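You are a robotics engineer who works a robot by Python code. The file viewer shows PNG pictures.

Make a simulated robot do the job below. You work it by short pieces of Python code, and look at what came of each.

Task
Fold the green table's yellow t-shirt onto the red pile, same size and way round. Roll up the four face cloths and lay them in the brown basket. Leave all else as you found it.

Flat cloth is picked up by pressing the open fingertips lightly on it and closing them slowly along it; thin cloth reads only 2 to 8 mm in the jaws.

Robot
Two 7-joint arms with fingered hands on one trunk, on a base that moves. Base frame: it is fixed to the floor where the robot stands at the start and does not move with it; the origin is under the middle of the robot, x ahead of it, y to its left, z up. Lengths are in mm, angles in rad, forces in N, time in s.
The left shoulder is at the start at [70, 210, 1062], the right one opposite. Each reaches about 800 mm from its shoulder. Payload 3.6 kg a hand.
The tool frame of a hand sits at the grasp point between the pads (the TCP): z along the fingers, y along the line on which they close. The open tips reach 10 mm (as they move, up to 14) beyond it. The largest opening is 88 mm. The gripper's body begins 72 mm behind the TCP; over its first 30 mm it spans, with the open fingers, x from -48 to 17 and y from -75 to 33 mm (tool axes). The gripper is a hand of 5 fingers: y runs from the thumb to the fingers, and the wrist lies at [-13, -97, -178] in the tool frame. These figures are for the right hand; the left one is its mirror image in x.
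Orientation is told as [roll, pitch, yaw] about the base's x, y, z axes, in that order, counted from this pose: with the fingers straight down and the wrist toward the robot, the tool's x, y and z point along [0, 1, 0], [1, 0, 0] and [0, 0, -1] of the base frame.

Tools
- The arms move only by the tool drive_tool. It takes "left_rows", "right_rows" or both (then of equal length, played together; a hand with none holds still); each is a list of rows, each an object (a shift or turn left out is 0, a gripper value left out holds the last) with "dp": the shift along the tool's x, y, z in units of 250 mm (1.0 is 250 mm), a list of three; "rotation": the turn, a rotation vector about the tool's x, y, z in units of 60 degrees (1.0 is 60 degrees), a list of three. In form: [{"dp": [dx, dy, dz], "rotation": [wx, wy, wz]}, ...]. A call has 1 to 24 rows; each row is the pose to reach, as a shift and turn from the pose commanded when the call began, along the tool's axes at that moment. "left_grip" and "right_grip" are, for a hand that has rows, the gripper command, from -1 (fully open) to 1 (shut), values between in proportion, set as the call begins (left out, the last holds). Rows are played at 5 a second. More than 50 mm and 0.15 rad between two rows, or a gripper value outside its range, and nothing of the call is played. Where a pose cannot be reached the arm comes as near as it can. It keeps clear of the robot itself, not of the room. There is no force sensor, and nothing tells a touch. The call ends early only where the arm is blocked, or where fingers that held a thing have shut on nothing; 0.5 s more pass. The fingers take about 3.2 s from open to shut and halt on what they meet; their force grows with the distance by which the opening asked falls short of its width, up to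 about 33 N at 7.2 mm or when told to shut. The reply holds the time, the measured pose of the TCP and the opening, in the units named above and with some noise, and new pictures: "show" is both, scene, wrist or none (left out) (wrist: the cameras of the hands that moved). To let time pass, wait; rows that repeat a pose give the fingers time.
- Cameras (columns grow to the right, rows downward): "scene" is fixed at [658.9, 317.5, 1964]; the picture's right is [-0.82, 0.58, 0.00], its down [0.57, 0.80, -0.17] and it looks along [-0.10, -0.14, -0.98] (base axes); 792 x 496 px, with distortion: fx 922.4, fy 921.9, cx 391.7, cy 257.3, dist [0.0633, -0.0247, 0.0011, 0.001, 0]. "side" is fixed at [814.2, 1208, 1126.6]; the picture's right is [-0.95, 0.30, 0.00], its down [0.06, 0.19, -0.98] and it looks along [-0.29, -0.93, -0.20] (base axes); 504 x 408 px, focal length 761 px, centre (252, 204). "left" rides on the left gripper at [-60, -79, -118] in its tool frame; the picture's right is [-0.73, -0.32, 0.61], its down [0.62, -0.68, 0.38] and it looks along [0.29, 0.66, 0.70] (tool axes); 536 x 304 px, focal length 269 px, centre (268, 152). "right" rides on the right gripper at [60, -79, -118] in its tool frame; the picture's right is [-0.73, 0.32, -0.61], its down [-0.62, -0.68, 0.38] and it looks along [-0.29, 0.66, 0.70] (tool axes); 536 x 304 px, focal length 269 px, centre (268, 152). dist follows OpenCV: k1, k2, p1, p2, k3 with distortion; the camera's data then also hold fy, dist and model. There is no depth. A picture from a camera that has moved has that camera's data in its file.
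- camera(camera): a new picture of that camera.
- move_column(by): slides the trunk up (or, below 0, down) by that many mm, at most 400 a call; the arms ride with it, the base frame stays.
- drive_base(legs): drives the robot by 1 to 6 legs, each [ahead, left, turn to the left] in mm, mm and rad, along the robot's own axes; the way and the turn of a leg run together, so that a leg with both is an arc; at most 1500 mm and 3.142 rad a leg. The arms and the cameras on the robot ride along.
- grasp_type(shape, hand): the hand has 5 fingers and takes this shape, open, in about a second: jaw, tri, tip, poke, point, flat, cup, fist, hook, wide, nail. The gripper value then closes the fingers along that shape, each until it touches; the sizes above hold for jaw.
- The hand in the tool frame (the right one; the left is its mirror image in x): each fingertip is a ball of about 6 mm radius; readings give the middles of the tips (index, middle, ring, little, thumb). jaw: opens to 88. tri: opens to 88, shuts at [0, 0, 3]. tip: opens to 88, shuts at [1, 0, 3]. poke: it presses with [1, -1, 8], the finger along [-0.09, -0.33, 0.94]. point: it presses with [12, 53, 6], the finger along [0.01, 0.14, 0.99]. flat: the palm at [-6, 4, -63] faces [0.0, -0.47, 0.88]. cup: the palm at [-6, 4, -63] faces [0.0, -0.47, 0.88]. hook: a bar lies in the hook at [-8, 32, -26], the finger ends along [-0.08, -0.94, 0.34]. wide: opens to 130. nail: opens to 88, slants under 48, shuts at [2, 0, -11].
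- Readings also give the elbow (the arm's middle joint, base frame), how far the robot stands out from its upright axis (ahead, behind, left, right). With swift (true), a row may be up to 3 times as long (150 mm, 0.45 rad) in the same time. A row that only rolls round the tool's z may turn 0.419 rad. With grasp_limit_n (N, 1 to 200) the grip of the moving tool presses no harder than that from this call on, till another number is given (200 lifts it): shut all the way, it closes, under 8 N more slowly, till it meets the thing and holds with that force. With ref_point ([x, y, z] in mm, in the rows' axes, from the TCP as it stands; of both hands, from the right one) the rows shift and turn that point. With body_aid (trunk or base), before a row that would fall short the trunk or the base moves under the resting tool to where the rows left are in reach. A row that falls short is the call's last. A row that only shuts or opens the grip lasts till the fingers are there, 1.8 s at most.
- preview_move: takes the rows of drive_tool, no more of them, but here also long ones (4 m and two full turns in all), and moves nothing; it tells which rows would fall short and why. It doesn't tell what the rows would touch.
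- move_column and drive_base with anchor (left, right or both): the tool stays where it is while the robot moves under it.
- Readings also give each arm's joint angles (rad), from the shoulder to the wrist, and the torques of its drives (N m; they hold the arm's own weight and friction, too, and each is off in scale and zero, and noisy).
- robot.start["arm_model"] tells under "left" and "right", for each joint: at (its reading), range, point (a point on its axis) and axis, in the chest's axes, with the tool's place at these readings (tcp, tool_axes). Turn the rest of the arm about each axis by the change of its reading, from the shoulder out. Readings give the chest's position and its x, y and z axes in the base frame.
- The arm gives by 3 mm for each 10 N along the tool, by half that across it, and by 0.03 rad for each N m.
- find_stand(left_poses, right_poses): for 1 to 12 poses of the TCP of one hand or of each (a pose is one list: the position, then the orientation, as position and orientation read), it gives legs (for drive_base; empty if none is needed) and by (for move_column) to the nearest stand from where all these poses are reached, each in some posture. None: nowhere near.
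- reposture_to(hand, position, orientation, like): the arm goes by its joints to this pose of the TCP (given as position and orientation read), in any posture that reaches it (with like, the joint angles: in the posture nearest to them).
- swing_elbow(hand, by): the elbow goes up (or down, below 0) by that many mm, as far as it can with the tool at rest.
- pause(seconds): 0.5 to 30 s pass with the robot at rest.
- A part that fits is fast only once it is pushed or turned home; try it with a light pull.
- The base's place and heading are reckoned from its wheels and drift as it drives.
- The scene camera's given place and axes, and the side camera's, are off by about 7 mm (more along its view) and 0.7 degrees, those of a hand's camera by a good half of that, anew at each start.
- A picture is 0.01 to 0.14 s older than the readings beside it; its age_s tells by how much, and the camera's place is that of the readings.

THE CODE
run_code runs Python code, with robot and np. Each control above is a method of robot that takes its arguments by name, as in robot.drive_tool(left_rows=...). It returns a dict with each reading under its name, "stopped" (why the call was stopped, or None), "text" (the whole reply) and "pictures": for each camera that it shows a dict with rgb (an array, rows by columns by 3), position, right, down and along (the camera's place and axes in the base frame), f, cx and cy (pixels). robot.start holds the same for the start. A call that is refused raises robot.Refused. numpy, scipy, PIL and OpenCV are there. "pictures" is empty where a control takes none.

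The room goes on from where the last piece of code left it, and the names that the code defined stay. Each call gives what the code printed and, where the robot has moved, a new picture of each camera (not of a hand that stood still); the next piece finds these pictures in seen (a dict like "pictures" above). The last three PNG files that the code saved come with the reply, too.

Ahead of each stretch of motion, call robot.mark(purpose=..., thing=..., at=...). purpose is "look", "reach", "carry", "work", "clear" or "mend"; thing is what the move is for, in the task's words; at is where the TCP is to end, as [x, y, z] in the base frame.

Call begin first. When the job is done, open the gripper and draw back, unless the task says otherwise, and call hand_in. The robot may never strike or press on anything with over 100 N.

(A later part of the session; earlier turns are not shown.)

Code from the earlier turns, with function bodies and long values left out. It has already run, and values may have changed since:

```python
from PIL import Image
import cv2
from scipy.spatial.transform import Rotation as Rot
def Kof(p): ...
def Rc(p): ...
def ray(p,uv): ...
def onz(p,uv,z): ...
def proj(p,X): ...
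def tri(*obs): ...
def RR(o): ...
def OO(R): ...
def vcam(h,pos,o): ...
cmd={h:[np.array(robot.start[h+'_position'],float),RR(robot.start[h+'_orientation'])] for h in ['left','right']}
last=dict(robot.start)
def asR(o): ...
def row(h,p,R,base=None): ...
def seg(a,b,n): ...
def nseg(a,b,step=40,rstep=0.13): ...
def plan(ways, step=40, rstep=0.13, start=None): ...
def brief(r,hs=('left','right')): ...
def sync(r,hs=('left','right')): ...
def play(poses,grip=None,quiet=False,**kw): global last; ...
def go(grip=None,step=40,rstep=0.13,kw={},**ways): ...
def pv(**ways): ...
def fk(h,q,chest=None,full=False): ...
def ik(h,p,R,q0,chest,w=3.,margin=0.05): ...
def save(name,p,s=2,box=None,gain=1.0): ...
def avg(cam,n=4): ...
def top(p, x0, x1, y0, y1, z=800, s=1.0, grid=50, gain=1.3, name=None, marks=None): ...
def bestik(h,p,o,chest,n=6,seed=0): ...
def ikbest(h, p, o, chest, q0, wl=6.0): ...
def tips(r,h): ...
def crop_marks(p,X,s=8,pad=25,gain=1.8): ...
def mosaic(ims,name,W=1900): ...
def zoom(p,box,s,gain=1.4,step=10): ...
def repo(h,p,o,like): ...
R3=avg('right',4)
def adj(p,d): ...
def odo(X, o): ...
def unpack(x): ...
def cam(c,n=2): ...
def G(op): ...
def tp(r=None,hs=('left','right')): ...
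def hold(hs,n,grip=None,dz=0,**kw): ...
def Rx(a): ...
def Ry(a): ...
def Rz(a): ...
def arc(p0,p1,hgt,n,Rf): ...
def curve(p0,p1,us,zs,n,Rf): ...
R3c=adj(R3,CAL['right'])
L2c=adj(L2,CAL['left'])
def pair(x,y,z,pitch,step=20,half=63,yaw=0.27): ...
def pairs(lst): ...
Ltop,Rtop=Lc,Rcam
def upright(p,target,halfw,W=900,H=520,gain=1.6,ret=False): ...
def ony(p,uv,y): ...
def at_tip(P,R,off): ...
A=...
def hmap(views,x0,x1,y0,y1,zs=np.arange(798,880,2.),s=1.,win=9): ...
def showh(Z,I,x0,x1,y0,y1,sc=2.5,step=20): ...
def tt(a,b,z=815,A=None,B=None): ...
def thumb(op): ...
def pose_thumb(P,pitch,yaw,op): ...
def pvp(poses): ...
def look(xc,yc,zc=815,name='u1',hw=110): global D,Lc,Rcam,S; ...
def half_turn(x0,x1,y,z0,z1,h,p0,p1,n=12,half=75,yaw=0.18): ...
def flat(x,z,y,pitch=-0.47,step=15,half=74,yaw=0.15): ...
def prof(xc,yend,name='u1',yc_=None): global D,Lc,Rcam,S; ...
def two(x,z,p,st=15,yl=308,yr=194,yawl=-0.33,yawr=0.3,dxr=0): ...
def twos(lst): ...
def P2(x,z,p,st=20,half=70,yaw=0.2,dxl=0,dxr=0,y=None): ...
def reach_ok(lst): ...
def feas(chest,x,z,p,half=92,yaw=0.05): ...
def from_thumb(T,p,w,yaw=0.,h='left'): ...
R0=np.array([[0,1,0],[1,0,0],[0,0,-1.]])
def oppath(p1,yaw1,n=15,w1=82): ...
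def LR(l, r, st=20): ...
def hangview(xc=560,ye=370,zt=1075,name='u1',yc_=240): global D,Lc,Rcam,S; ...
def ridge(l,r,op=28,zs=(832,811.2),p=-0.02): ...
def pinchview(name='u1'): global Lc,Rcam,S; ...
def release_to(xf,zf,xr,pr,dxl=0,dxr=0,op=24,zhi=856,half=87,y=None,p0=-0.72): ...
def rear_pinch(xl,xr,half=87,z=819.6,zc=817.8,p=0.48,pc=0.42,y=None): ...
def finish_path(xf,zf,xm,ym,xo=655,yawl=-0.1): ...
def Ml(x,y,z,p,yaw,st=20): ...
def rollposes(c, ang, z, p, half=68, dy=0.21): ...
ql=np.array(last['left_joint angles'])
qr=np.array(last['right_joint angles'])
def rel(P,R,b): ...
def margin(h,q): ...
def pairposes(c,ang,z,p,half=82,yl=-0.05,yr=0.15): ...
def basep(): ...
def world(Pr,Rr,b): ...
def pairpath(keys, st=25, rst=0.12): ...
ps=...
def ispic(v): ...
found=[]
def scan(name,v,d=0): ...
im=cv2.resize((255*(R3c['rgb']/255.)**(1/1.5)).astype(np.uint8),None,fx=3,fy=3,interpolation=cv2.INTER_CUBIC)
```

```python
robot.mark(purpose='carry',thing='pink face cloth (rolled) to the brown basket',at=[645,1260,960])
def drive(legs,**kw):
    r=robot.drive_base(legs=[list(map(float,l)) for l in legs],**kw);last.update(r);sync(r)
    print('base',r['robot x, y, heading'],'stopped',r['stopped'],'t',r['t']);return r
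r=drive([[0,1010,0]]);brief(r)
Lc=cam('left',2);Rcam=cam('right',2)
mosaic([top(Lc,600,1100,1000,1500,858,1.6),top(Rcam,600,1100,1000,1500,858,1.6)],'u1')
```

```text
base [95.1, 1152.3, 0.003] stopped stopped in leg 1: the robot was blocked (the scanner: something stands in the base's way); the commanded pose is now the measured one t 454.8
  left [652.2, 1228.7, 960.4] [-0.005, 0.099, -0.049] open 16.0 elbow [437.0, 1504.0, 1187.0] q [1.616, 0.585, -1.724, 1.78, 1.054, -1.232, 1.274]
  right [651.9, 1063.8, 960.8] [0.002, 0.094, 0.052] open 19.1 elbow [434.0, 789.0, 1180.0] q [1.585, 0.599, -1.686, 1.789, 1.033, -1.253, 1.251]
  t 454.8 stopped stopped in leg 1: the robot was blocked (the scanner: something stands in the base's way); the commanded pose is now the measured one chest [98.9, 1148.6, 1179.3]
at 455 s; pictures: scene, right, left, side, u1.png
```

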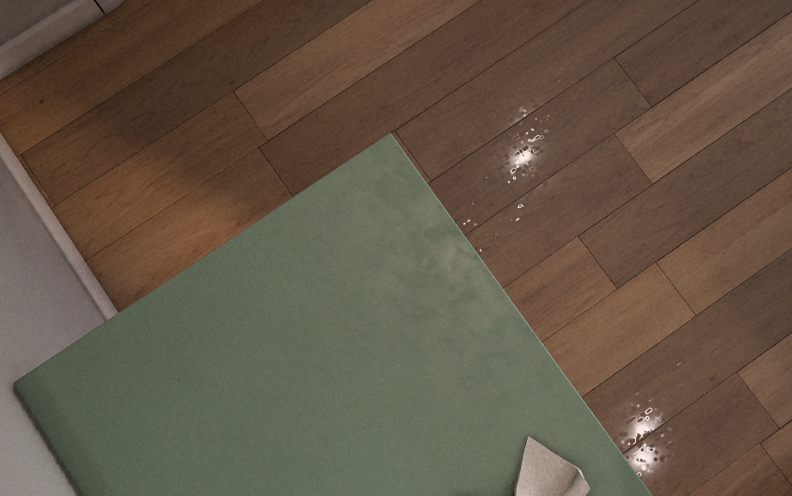

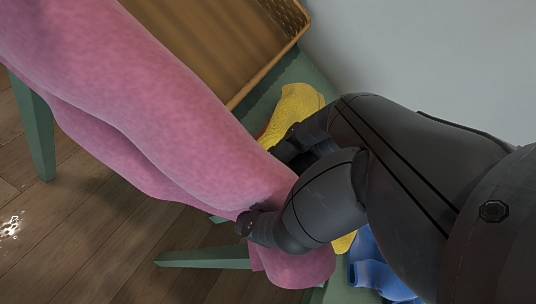

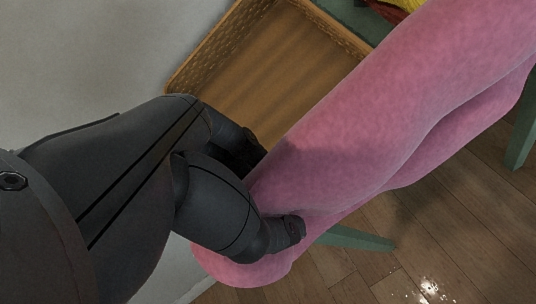

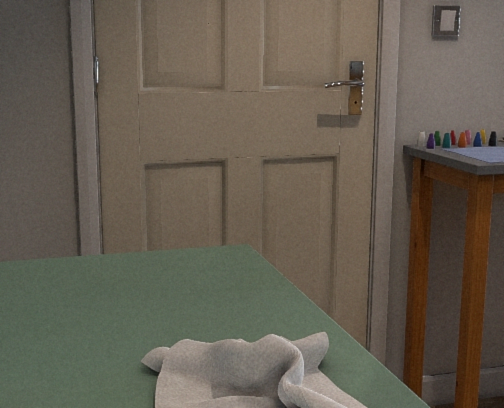

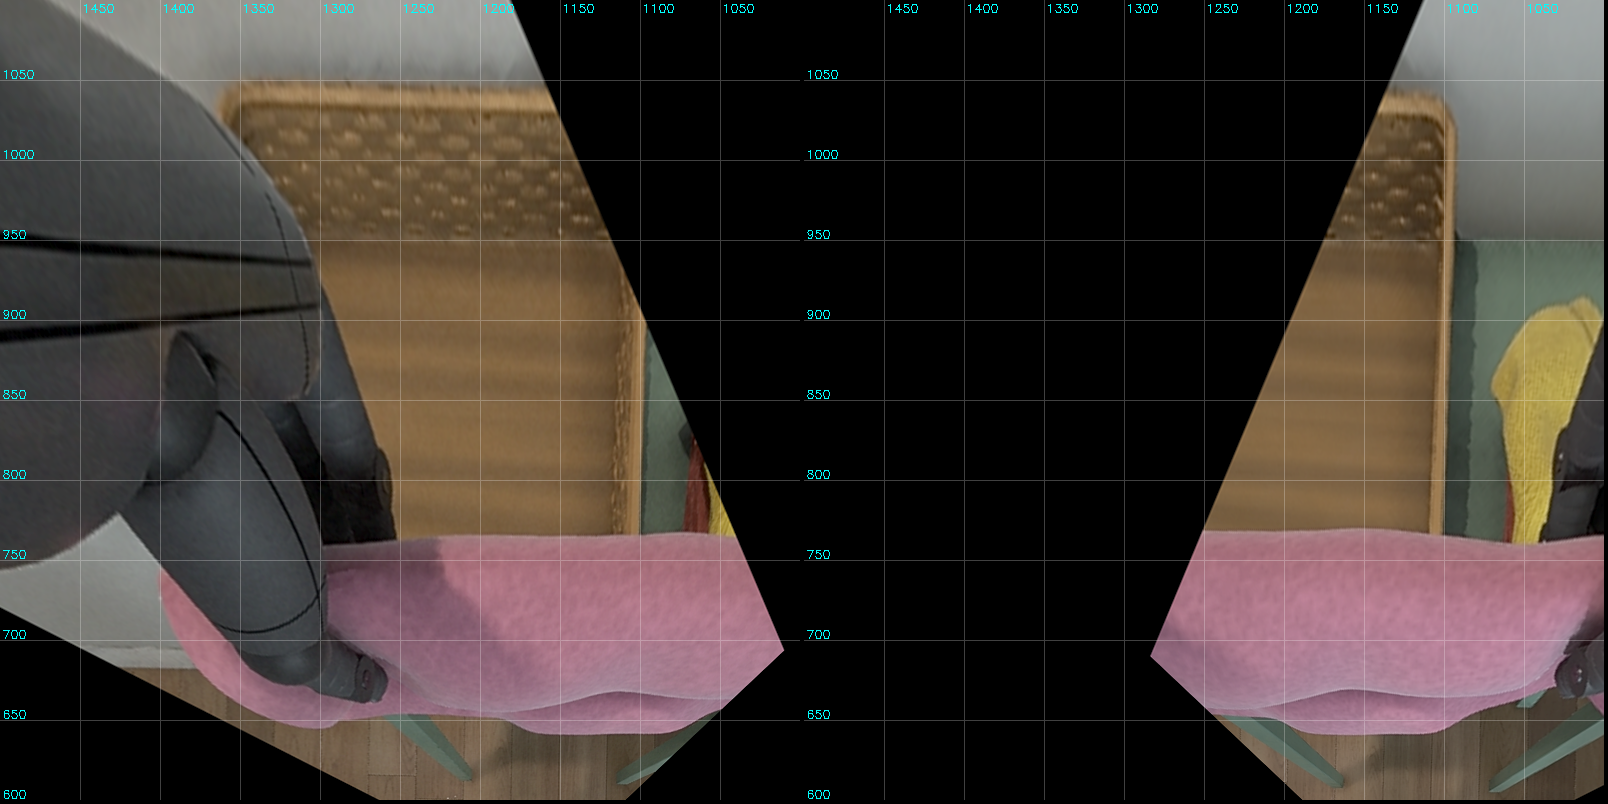

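```python
print(r['text'])
cr=R3['rgb'][0:40,70:170]
a=cv2.resize((255*(cr/255.)**(1/2.0)).astype(np.uint8),None,fx=12,fy=12,interpolation=cv2.INTER_CUBIC)
b=top(R3c,-400,700,1000,2200,0,0.8,grid=100,gain=1.7)
mosaic([a,b],'u1')
for uv in [(99,0),(105,2),(115,3),(122,3),(128,7),(132,6),(140,0)]: print(uv,onz(R3c,uv,0).round(),onz(R3c,uv,60).round())
```

```text
t: 454.8
left_position: [652.2, 1228.7, 960.4]
left_orientation: [-0.005, 0.099, -0.049]
left_opening: 16.0
left_shape: jaw
left_fingertips: [[-4.7, 12.1, 2.9], [10.1, 11.7, 3.2], [22.5, 5.3, -0.4], [36.4, 6.7, -10.2], [-1.4, -16.3, 1.9]]
left_joint angles: [1.616, 0.585, -1.724, 1.78, 1.054, -1.232, 1.274]
left_joint torques: [14.38, 0.93, 5.56, -0.86, -0.41, -0.06, -0.07]
left_elbow: [437.0, 1504.0, 1187.0]
right_position: [651.9, 1063.8, 960.8]
right_orientation: [0.002, 0.094, 0.052]
right_opening: 19.1
right_shape: jaw
right_fingertips: [[5.4, 16.3, 3.2], [-8.7, 14.2, 3.8], [-24.4, 10.9, 0.8], [-36.6, 10.9, -9.3], [0.0, -15.5, 2.2]]
right_joint angles: [1.585, 0.599, -1.686, 1.789, 1.033, -1.253, 1.251]
right_joint torques: [13.16, 0.58, 5.81, -0.18, -0.49, -0.07, -0.04]
right_elbow: [434.0, 789.0, 1180.0]
trunk travel left (down, up): [-715.0, 225.0]
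robot x, y, heading: [95.1, 1152.3, 0.003]
stands out: [610.0, 270.0, 420.0, 420.0]
chest position: [98.9, 1148.6, 1179.3]
chest axes: [[1.0, -0.0009, -0.0034], [0.0009, 1.0, 0.0], [0.0034, 0.0, 1.0]]
stopped in leg 1: the robot was blocked (the scanner: something stands in the base's way); the commanded pose is now the measured one
(99, 0) [ -92. 1379.    0.] [ -60. 1318.   60.]
(105, 2) [ -73. 1393.    0.] [ -42. 1332.   60.]
(115, 3) [ -49. 1431.    0.] [ -20. 1367.   60.]
(122, 3) [ -34. 1462.    0.] [  -6. 1396.   60.]
(128, 7) [  -6. 1467.    0.] [  21. 1401.   60.]
(132, 6) [  -1. 1491.    0.] [  26. 1424.   60.]
(140, 0) [  -4. 1565.    0.] [  23. 1494.   60.]
at 455 s; pictures: u1.png
```

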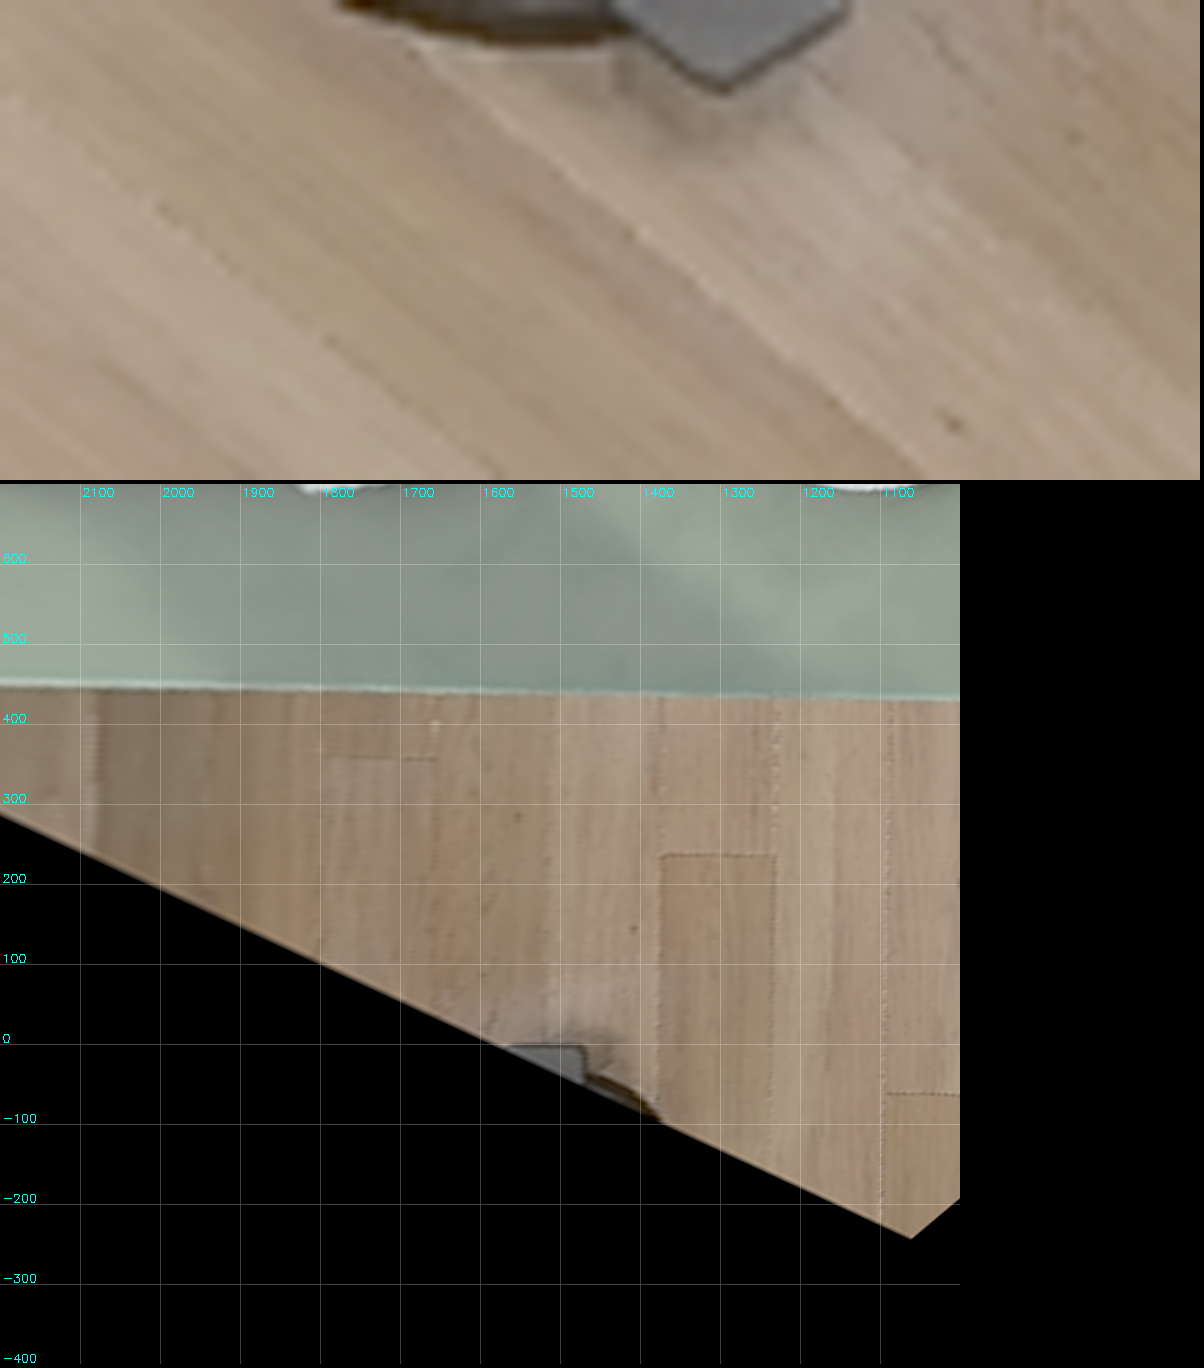

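```python
print('legs',onz(Lc,(393,247),0).round(),onz(Rcam,(48,179),0).round(),onz(Lc,(513,167),0).round(),onz(Rcam,(155,262),0).round())
mosaic([top(Lc,300,1100,700,1700,0,0.8,grid=100),top(Rcam,300,1100,700,1700,0,0.8,grid=100)],'u1')
def leg_to(b,b1):
    d=Rz(-b[2])[:2,:2]@(np.array(b1[:2],float)-np.array(b[:2]));th=b1[2]-b[2]
    if abs(th)>1e-4: d=Rz(-th/2)[:2,:2]@d*(th/2)/np.sin(th/2)
    return [d[0],d[1],th]
for b in [(400,1500,-0.7),(400,1470,-0.62)]:
    b0=basep();c=world(*rel((872,1160,0),np.eye(3),b),b0)[0];ang=-np.pi/2-b[2]
    for h,(P,R),q0 in zip(('left','right'),pairposes((872,1160),-np.pi/2,822,-0.1),(ql,qr)):
        Pr,Rr=rel(P,R,b);q,e=ikbest(h,Pr,Rr,(3,1,1179),q0);print(b,h,q.round(2),round(e,1),margin(h,q).min().round(2))
```

```text
legs [ 736. 1331.    0.] [ 741. 1333.    0.] [729. 882.   0.] [719. 889.   0.]
(400, 1500, -0.7) left [ 1.   0.5 -1.2  1.1  1.5 -0.8 -0.6] 0.0 0.66
(400, 1500, -0.7) right [ 1.7 -0.1 -2.4  1.5  1.2 -1.3  2.5] 0.4 0.1
(400, 1470, -0.62) left [ 1.   0.4 -1.2  1.1  1.5 -0.8 -0.6] 0.0 0.65
(400, 1470, -0.62) right [ 1.7 -0.1 -2.4  1.6  1.3 -1.3  2.6] 0.4 0.1
at 455 s; pictures: u1.png
```

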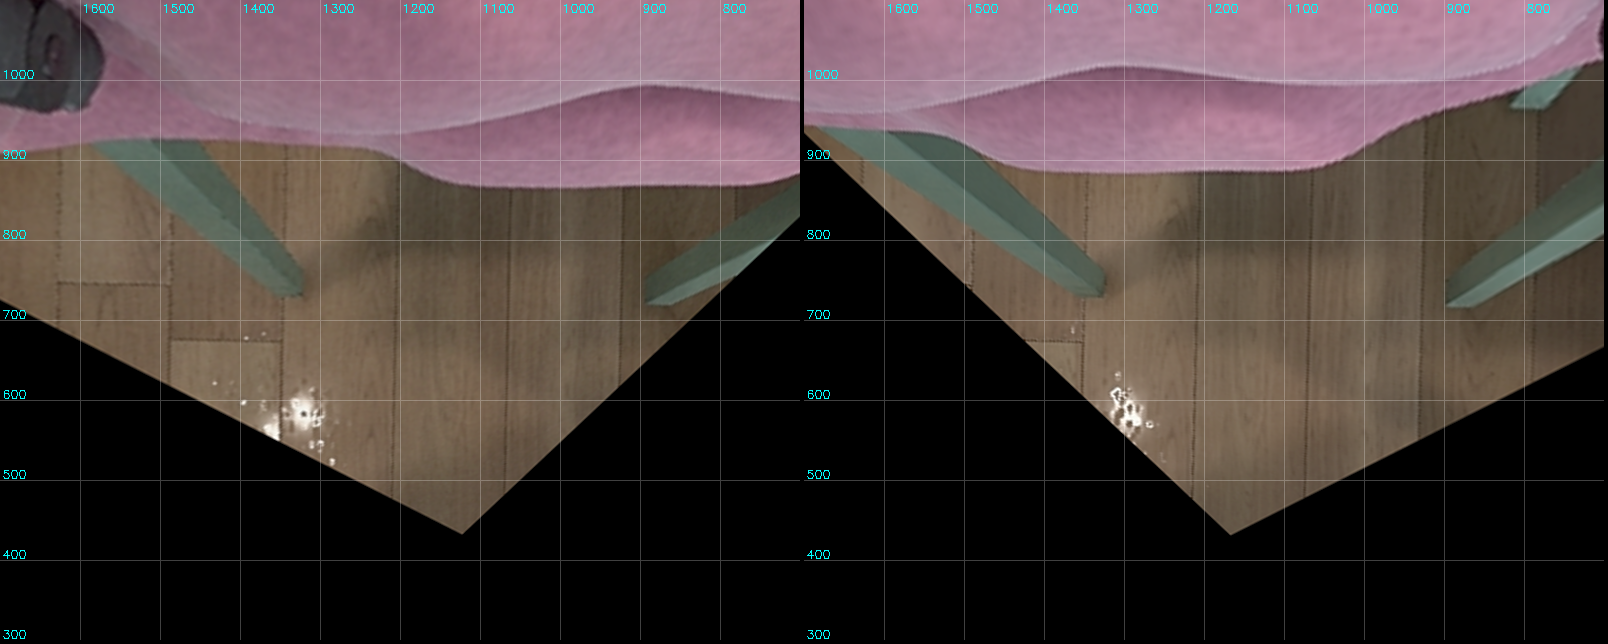

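```python
robot.mark(purpose='carry',thing='pink face cloth (rolled) to the brown basket',at=[870,1150,960])
b0=basep();b1=(365,1152,b0[2]);a=np.array(leg_to(b1,(400,1490,-0.68)))
print(a)
r=drive([leg_to(b0,b1),a*0.5]);brief(r)
Lc=cam('left',2);Rcam=cam('right',2)
mosaic([top(Lc,600,1100,900,1500,858,1.4),top(Rcam,600,1100,900,1500,858,1.4)],'u1')
```

```text
[-80.8 337.   -0.7]
base [354.7, 1319.0, -0.337] stopped None t 458.9
  left [906.3, 1206.6, 960.4] [-0.005, 0.099, -0.386] open 16.0 elbow [794.0, 1538.0, 1187.0] q [1.616, 0.585, -1.724, 1.78, 1.054, -1.232, 1.274]
  right [851.4, 1051.0, 960.7] [0.002, 0.094, -0.284] open 18.7 elbow [555.0, 864.0, 1180.0] q [1.585, 0.599, -1.686, 1.789, 1.033, -1.253, 1.25]
  t 458.9 stopped None chest [357.6, 1314.1, 1179.3]
at 459 s; pictures: scene, right, left, side, u1.png
```

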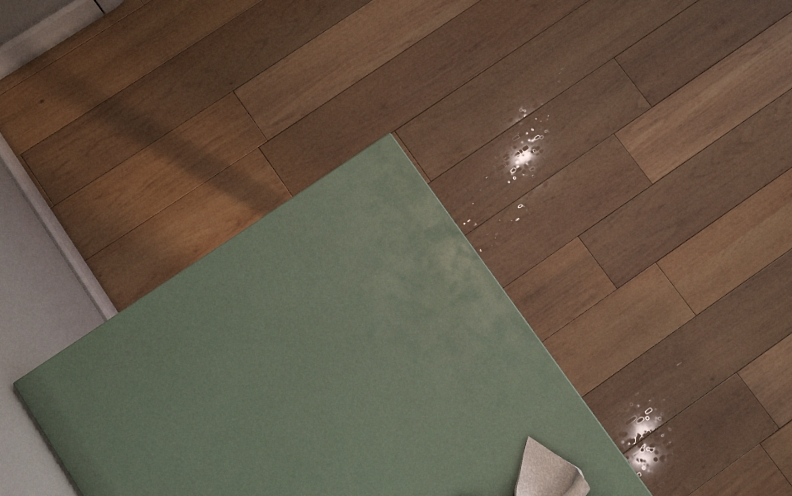

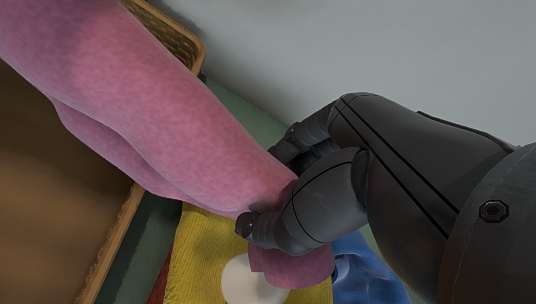

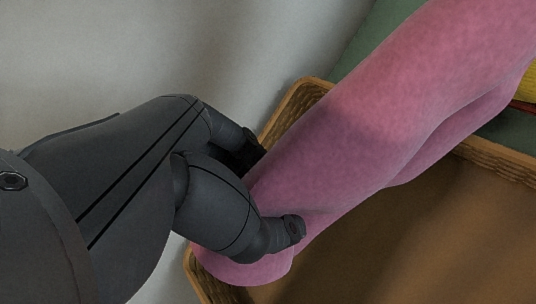

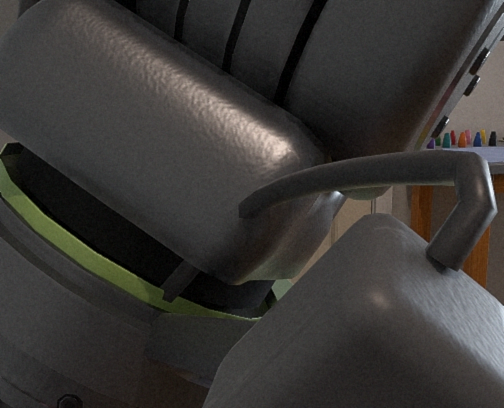

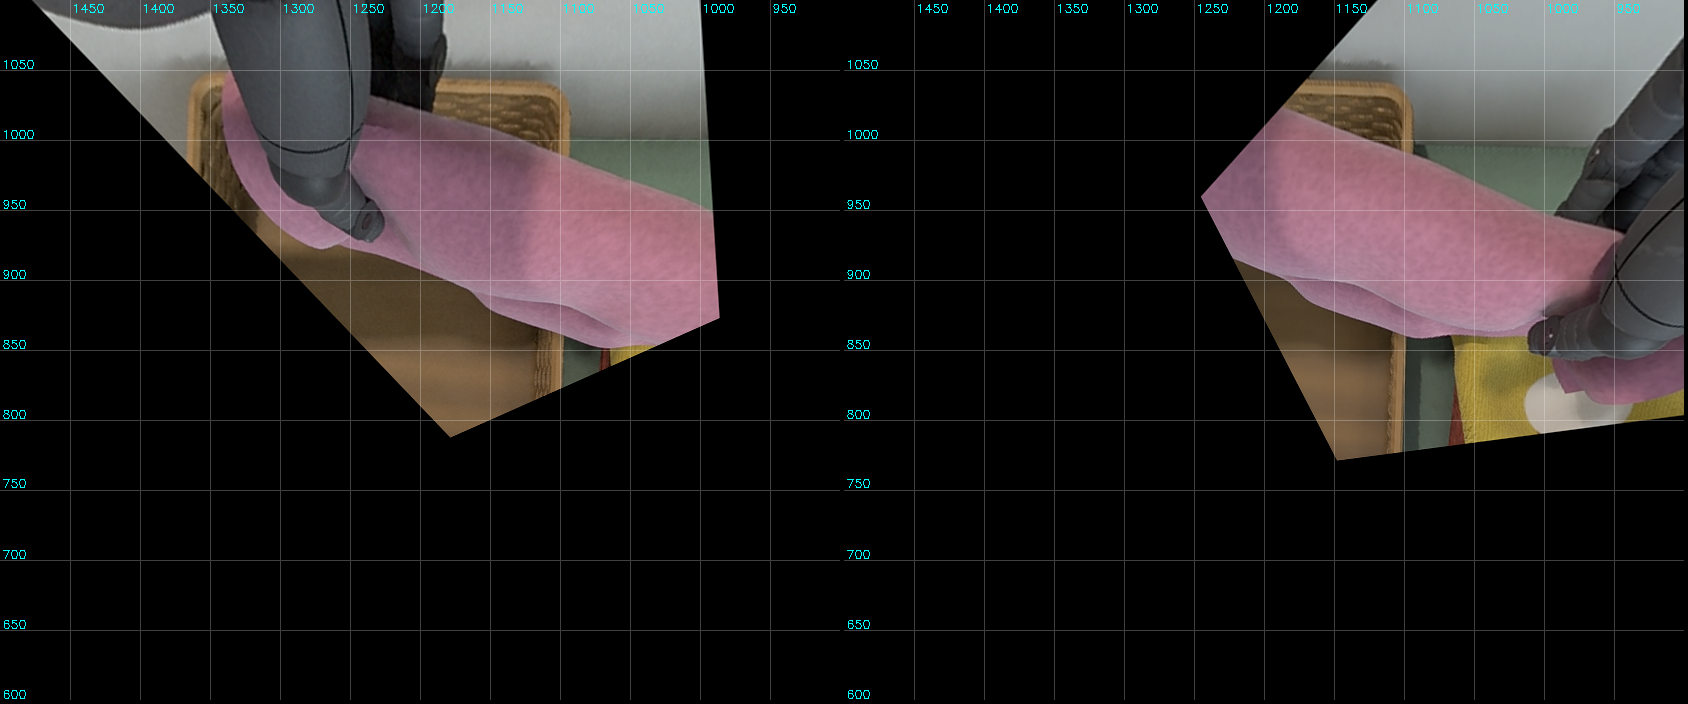

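```python
Lmid,Rmid=Lc,Rcam
r=drive([leg_to(basep(),(400,1490,-0.68))]);brief(r)
def pairstate():
    l,r_=cmd['left'],cmd['right'];c=(l[0]+r_[0])/2;d=l[0]-r_[0];ang=np.arctan2(-d[0],d[1]);half=np.hypot(*d[:2])/2
    o=[]
    for x in (l,r_):
        e=Rot.from_matrix(Rz(-ang)@x[1]@R0.T).as_euler('YZX');o.append(e)
    return (c[0],c[1],ang,c[2],(o[0][0]+o[1][0])/2,half,o[0][1],o[1][1])
s0=pairstate();print(np.round(s0,3))
if not r['stopped']:
    ps=pairpath([s0,(860,1200,-np.pi/2,930,0.05,83,-0.05,0.13)],rst=0.11)
    if pvp(ps): r=play(ps)
Lc=cam('left',2);Rcam=cam('right',2)
mosaic([top(Lc,600,1100,950,1450,858,1.7),top(Rcam,600,1100,950,1450,858,1.7)],'u1')
```

```text
base [400.1, 1483.2, -0.682] stopped None t 460.9
  left [884.2, 1198.2, 960.6] [-0.007, 0.098, -0.724] open 16.0 elbow [888.0, 1547.0, 1187.0] q [1.616, 0.585, -1.724, 1.782, 1.054, -1.232, 1.274]
  right [780.6, 1069.6, 961.1] [0.002, 0.094, -0.623] open 18.7 elbow [438.0, 991.0, 1180.0] q [1.585, 0.599, -1.686, 1.789, 1.033, -1.253, 1.251]
  t 460.9 stopped None chest [402.5, 1482.0, 1179.3]
[ 832.4 1133.9   -0.7  960.9    0.1   82.6   -0.     0.1]
  left [943.7, 1199.7, 929.5] [-0.007, 0.049, -1.621] open 15.2 elbow [891.0, 1570.0, 1154.0] q [1.48, 0.661, -1.637, 1.414, 1.66, -0.855, -0.244]
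  right [777.2, 1199.8, 930.3] [0.002, 0.047, -1.44] open 18.7 elbow [570.0, 1118.0, 1271.0] q [1.929, -0.024, -2.147, 1.73, 1.456, -1.414, 2.48]
  t 463.2 stopped None chest [403.2, 1482.3, 1178.8]
at 463 s; pictures: scene, right, left, side, u1.png
```

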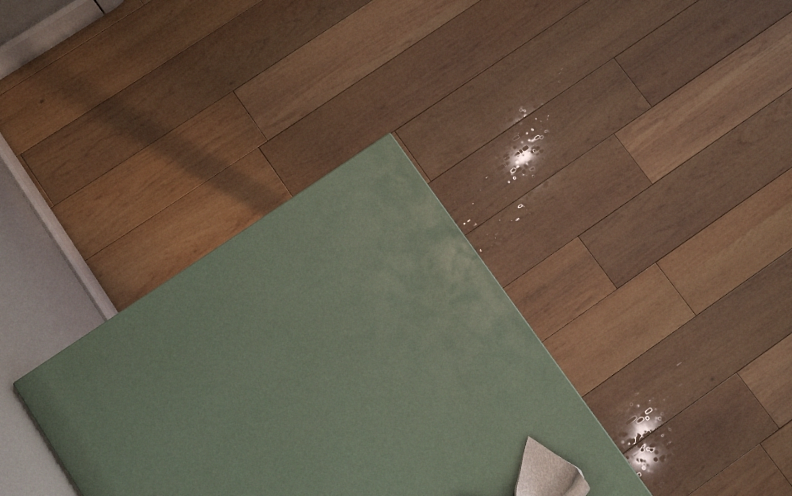

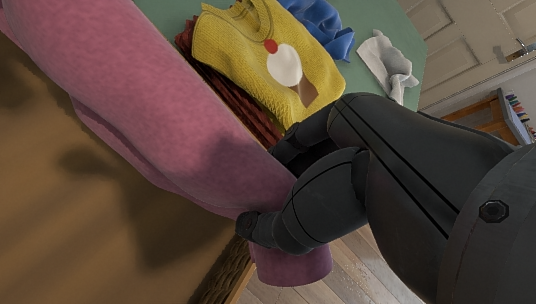

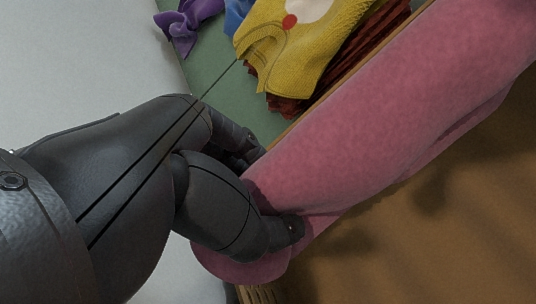

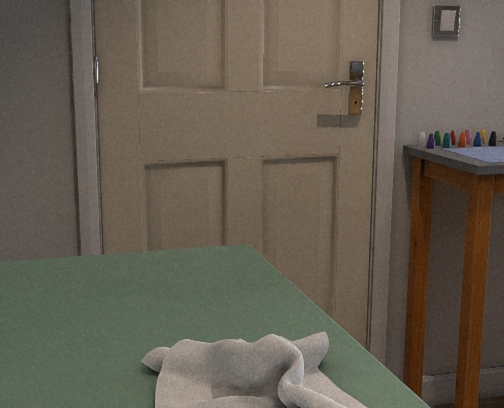

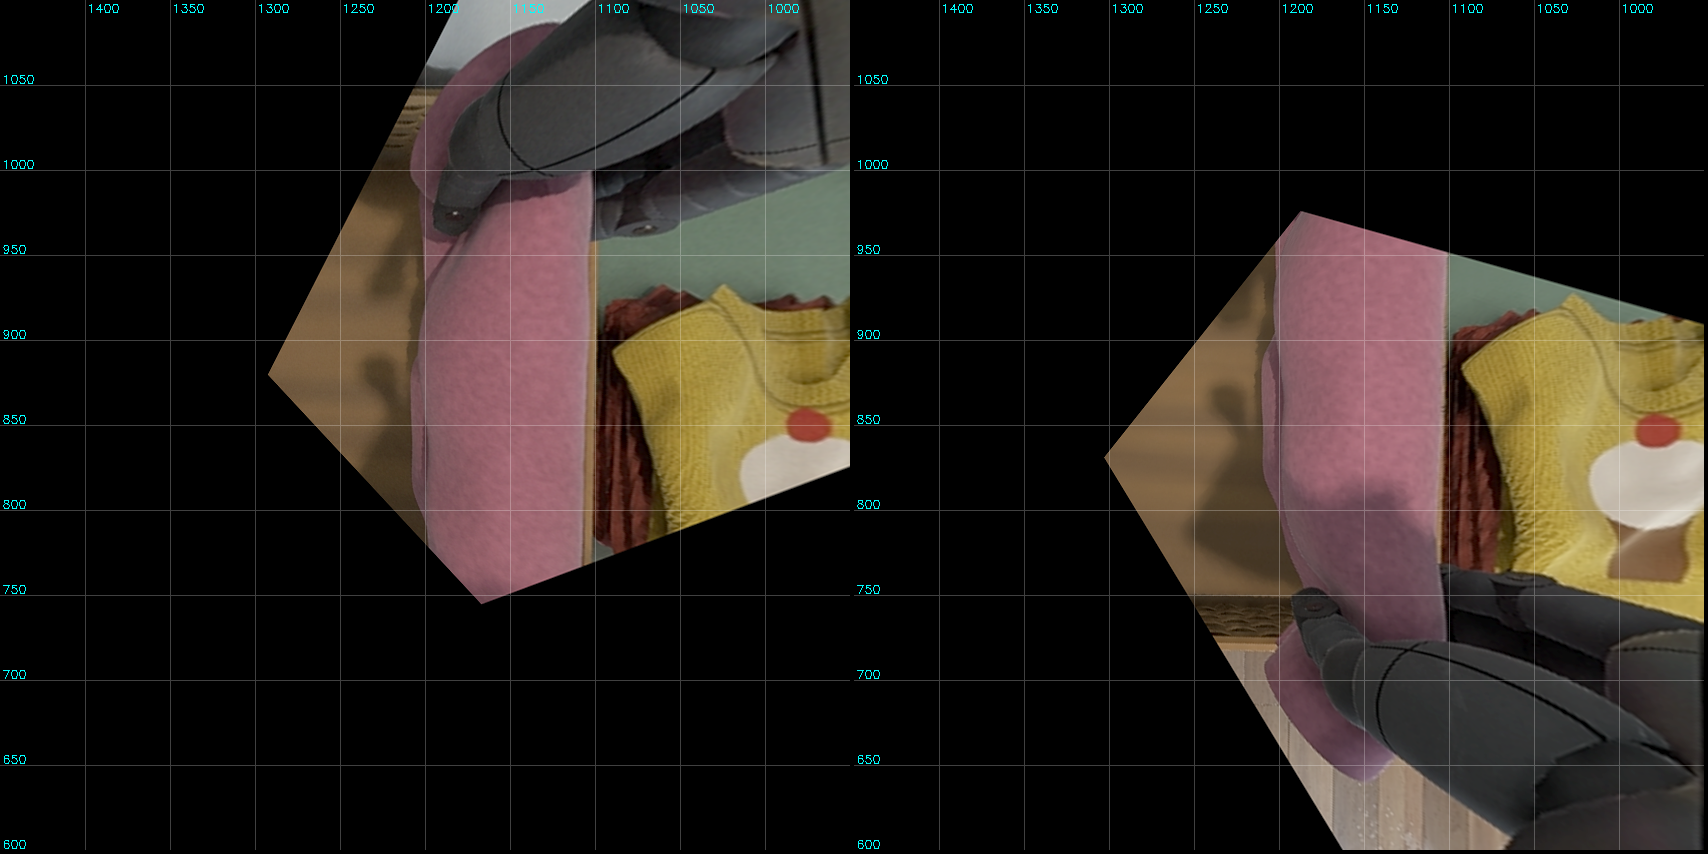

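```python
robot.mark(purpose='carry',thing='pink face cloth (rolled) into the brown basket',at=[880,1156,821])
A90=-np.pi/2
s0=pairstate()
ps=pairpath([s0,(878,1194,A90,864,0.0,83,-0.05,0.13,22),(880,1182,A90,845,-0.05,83,-0.05,0.13,11),(880,1165,A90,829,-0.12,83,-0.05,0.13,9),(880,1156,A90,821.5,-0.15,83,-0.05,0.13,6)])
if pvp(ps): r=play(ps); tp()
def basketview(name='u1',yc_=1170,z=830):
    global Lc,Rcam
    Lc=cam('left',2);Rcam=cam('right',2)
    mosaic([upright(Lc,(925,yc_,z),130,940,560),upright(Rcam,(835,yc_,z),130,940,560),top(Lc,700,1060,1060,1380,z,1.5),top(Rcam,700,1060,1060,1380,z,1.5)],name)
basketview()
```

```text
left [963.3, 1156.1, 821.2] [0.009, -0.152, -1.625] open 15.2 elbow [865.0, 1536.0, 1069.0] q [1.161, 0.503, -1.482, 1.061, 1.777, -0.586, -0.668]
  right [796.9, 1156.5, 821.6] [-0.021, -0.15, -1.44] open 18.3 elbow [599.0, 1142.0, 1181.0] q [1.642, -0.161, -2.344, 1.442, 1.204, -1.421, 2.519]
  t 466.4 stopped None chest [403.0, 1482.3, 1179.6]
   left tool tips [[-5.6, 11.2, 2.6], [10.1, 11.7, 3.2], [22.5, 5.3, -0.4], [36.4, 6.7, -10.2], [0.1, -16.0, 2.6]] 
      z bottoms [814.3 813.9 816.6 826.6 810.2] tq [15.25, 1.72, 4.42, 0.68, 0.11, 0.48, -0.03]
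   right tool tips [[5.4, 16.3, 3.2], [-8.7, 14.2, 3.8], [-23.7, 10.3, 0.9], [-36.6, 10.9, -9.3], [0.6, -16.3, 4.0]] 
      z bottoms [814.8 814.1 816.7 827.2 809.2] tq [12.05, 0.44, 3.4, -1.5, -0.41, -0.48, -0.02]
at 466 s; pictures: scene, right, left, side, u1.png
```

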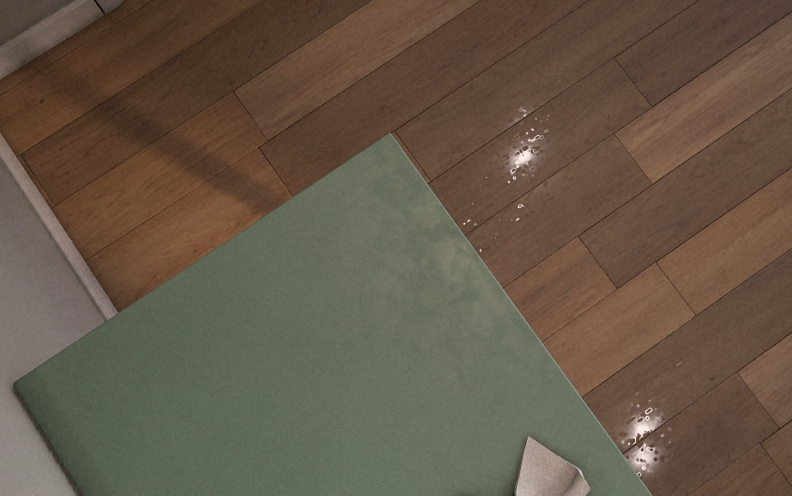

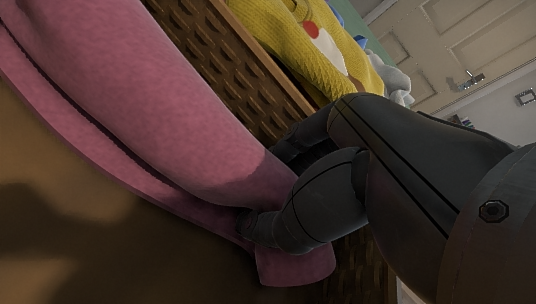

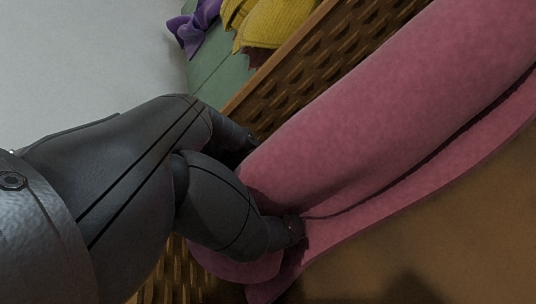

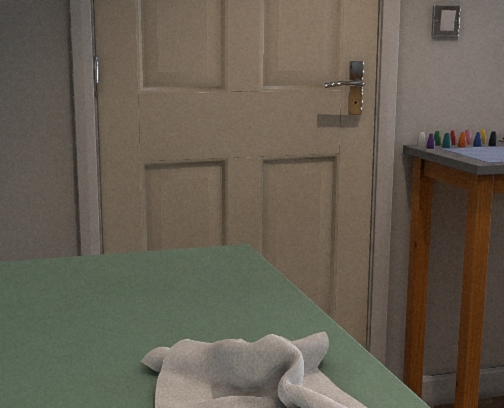

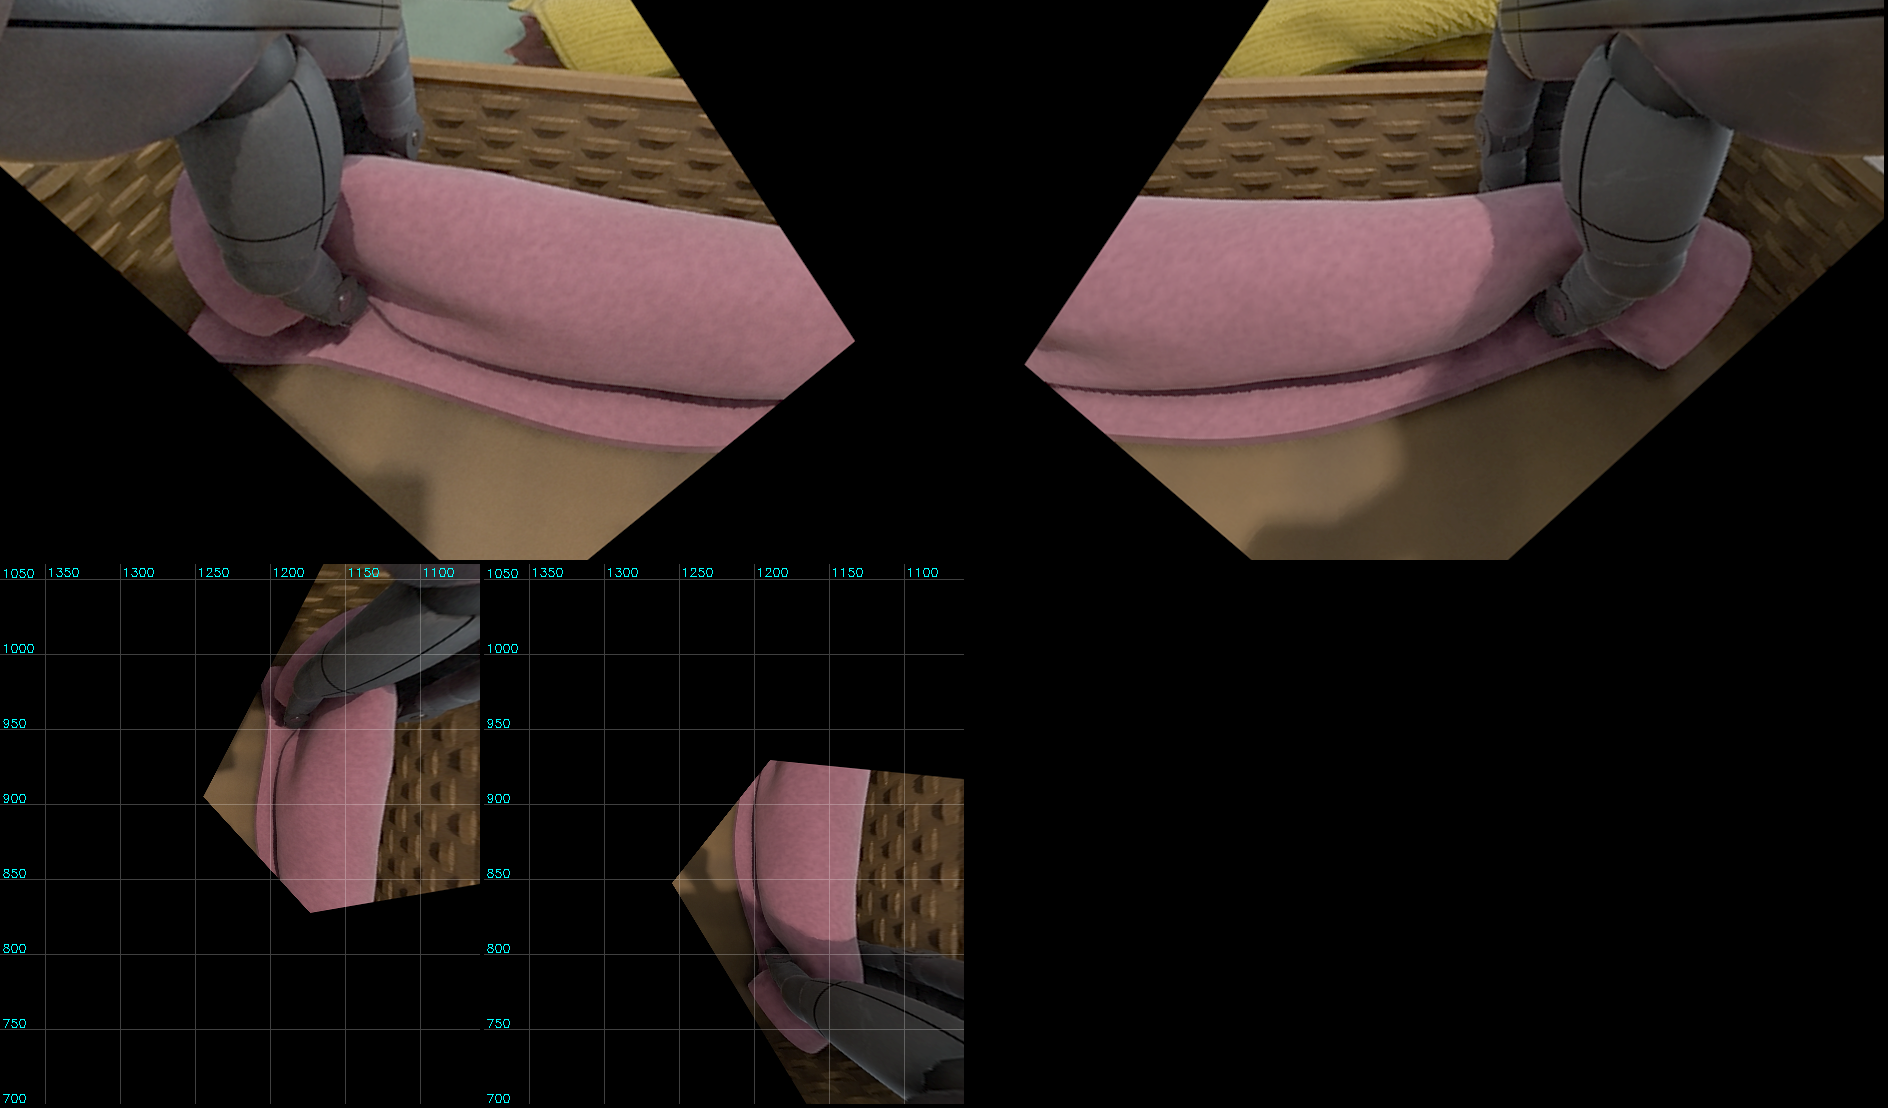

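```python
mosaic([top(Lc,800,1020,1050,1220,858,4,grid=20),top(Lmid,800,1060,1050,1220,858,3.4,grid=20),top(Rcam,740,960,1050,1220,858,3.4,grid=20)],'u1')
print(Lc['position'],Lmid['position'])
```

```text
[ 909.9 1256.2  926.6] [ 821.1 1178.6 1087.7]
at 466 s; pictures: u1.png
```

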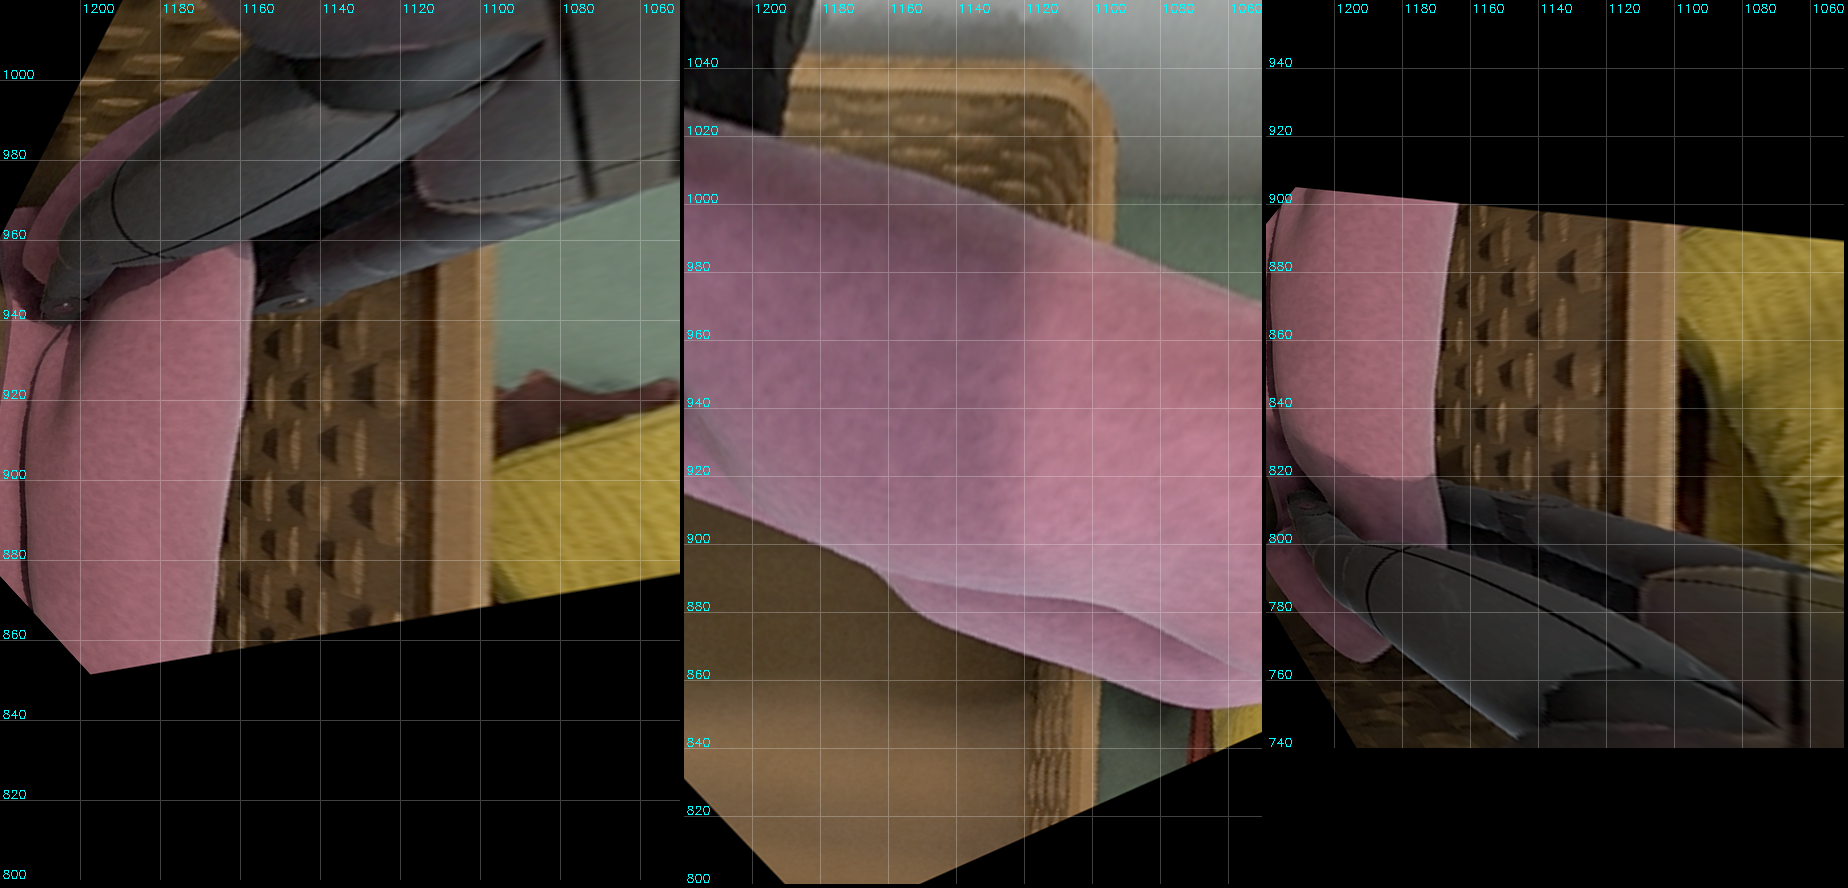

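```python
k0=(880,1156,A90,821.5,-0.15,83,-0.05,0.13);k1=(880,1147,A90,821.5,-0.15,83,-0.05,0.13,5)
play(pairpath([k0,k1]),quiet=True)
robot.mark(purpose='clear',thing='pink face cloth in the basket',at=[875,1175,930])
k2=(880,1156,A90,826.5,-0.09,83,-0.05,0.13,1.3)
r=play(pairpath([k1,k2]),{'left':G(62),'right':G(62)});tp()
basketview()
```

```text
left [963.2, 1155.5, 825.7] [0.003, -0.087, -1.625] open 62.4 elbow [867.0, 1526.0, 1082.0] q [1.22, 0.48, -1.548, 1.042, 1.768, -0.632, -0.606]
  right [796.9, 1155.4, 826.3] [-0.014, -0.087, -1.442] open 59.3 elbow [591.0, 1127.0, 1183.0] q [1.646, -0.101, -2.292, 1.468, 1.201, -1.405, 2.484]
  t 469.4 stopped None chest [403.0, 1481.8, 1179.2]
   left tool tips [[-5.2, 37.3, 2.5], [8.4, 36.6, 3.4], [22.7, 36.5, 0.6], [36.6, 37.8, -11.7], [-0.4, -37.3, 3.1]] 
      z bottoms [820.4 819.5 822.3 834.7 813.4] tq [16.4, 1.66, 4.73, 0.48, 0.2, 0.45, -0.02]
   right tool tips [[5.2, 36.5, 3.1], [-9.2, 37.5, 2.7], [-22.5, 37.9, -0.2], [-36.3, 39.1, -10.9], [1.0, -38.9, 1.1]] 
      z bottoms [820.3 821.  824.1 835.1 815.8] tq [12.81, 0.34, 3.64, -0.86, -0.36, -0.41, 0.0]
at 469 s; pictures: scene, right, left, side, u1.png
```

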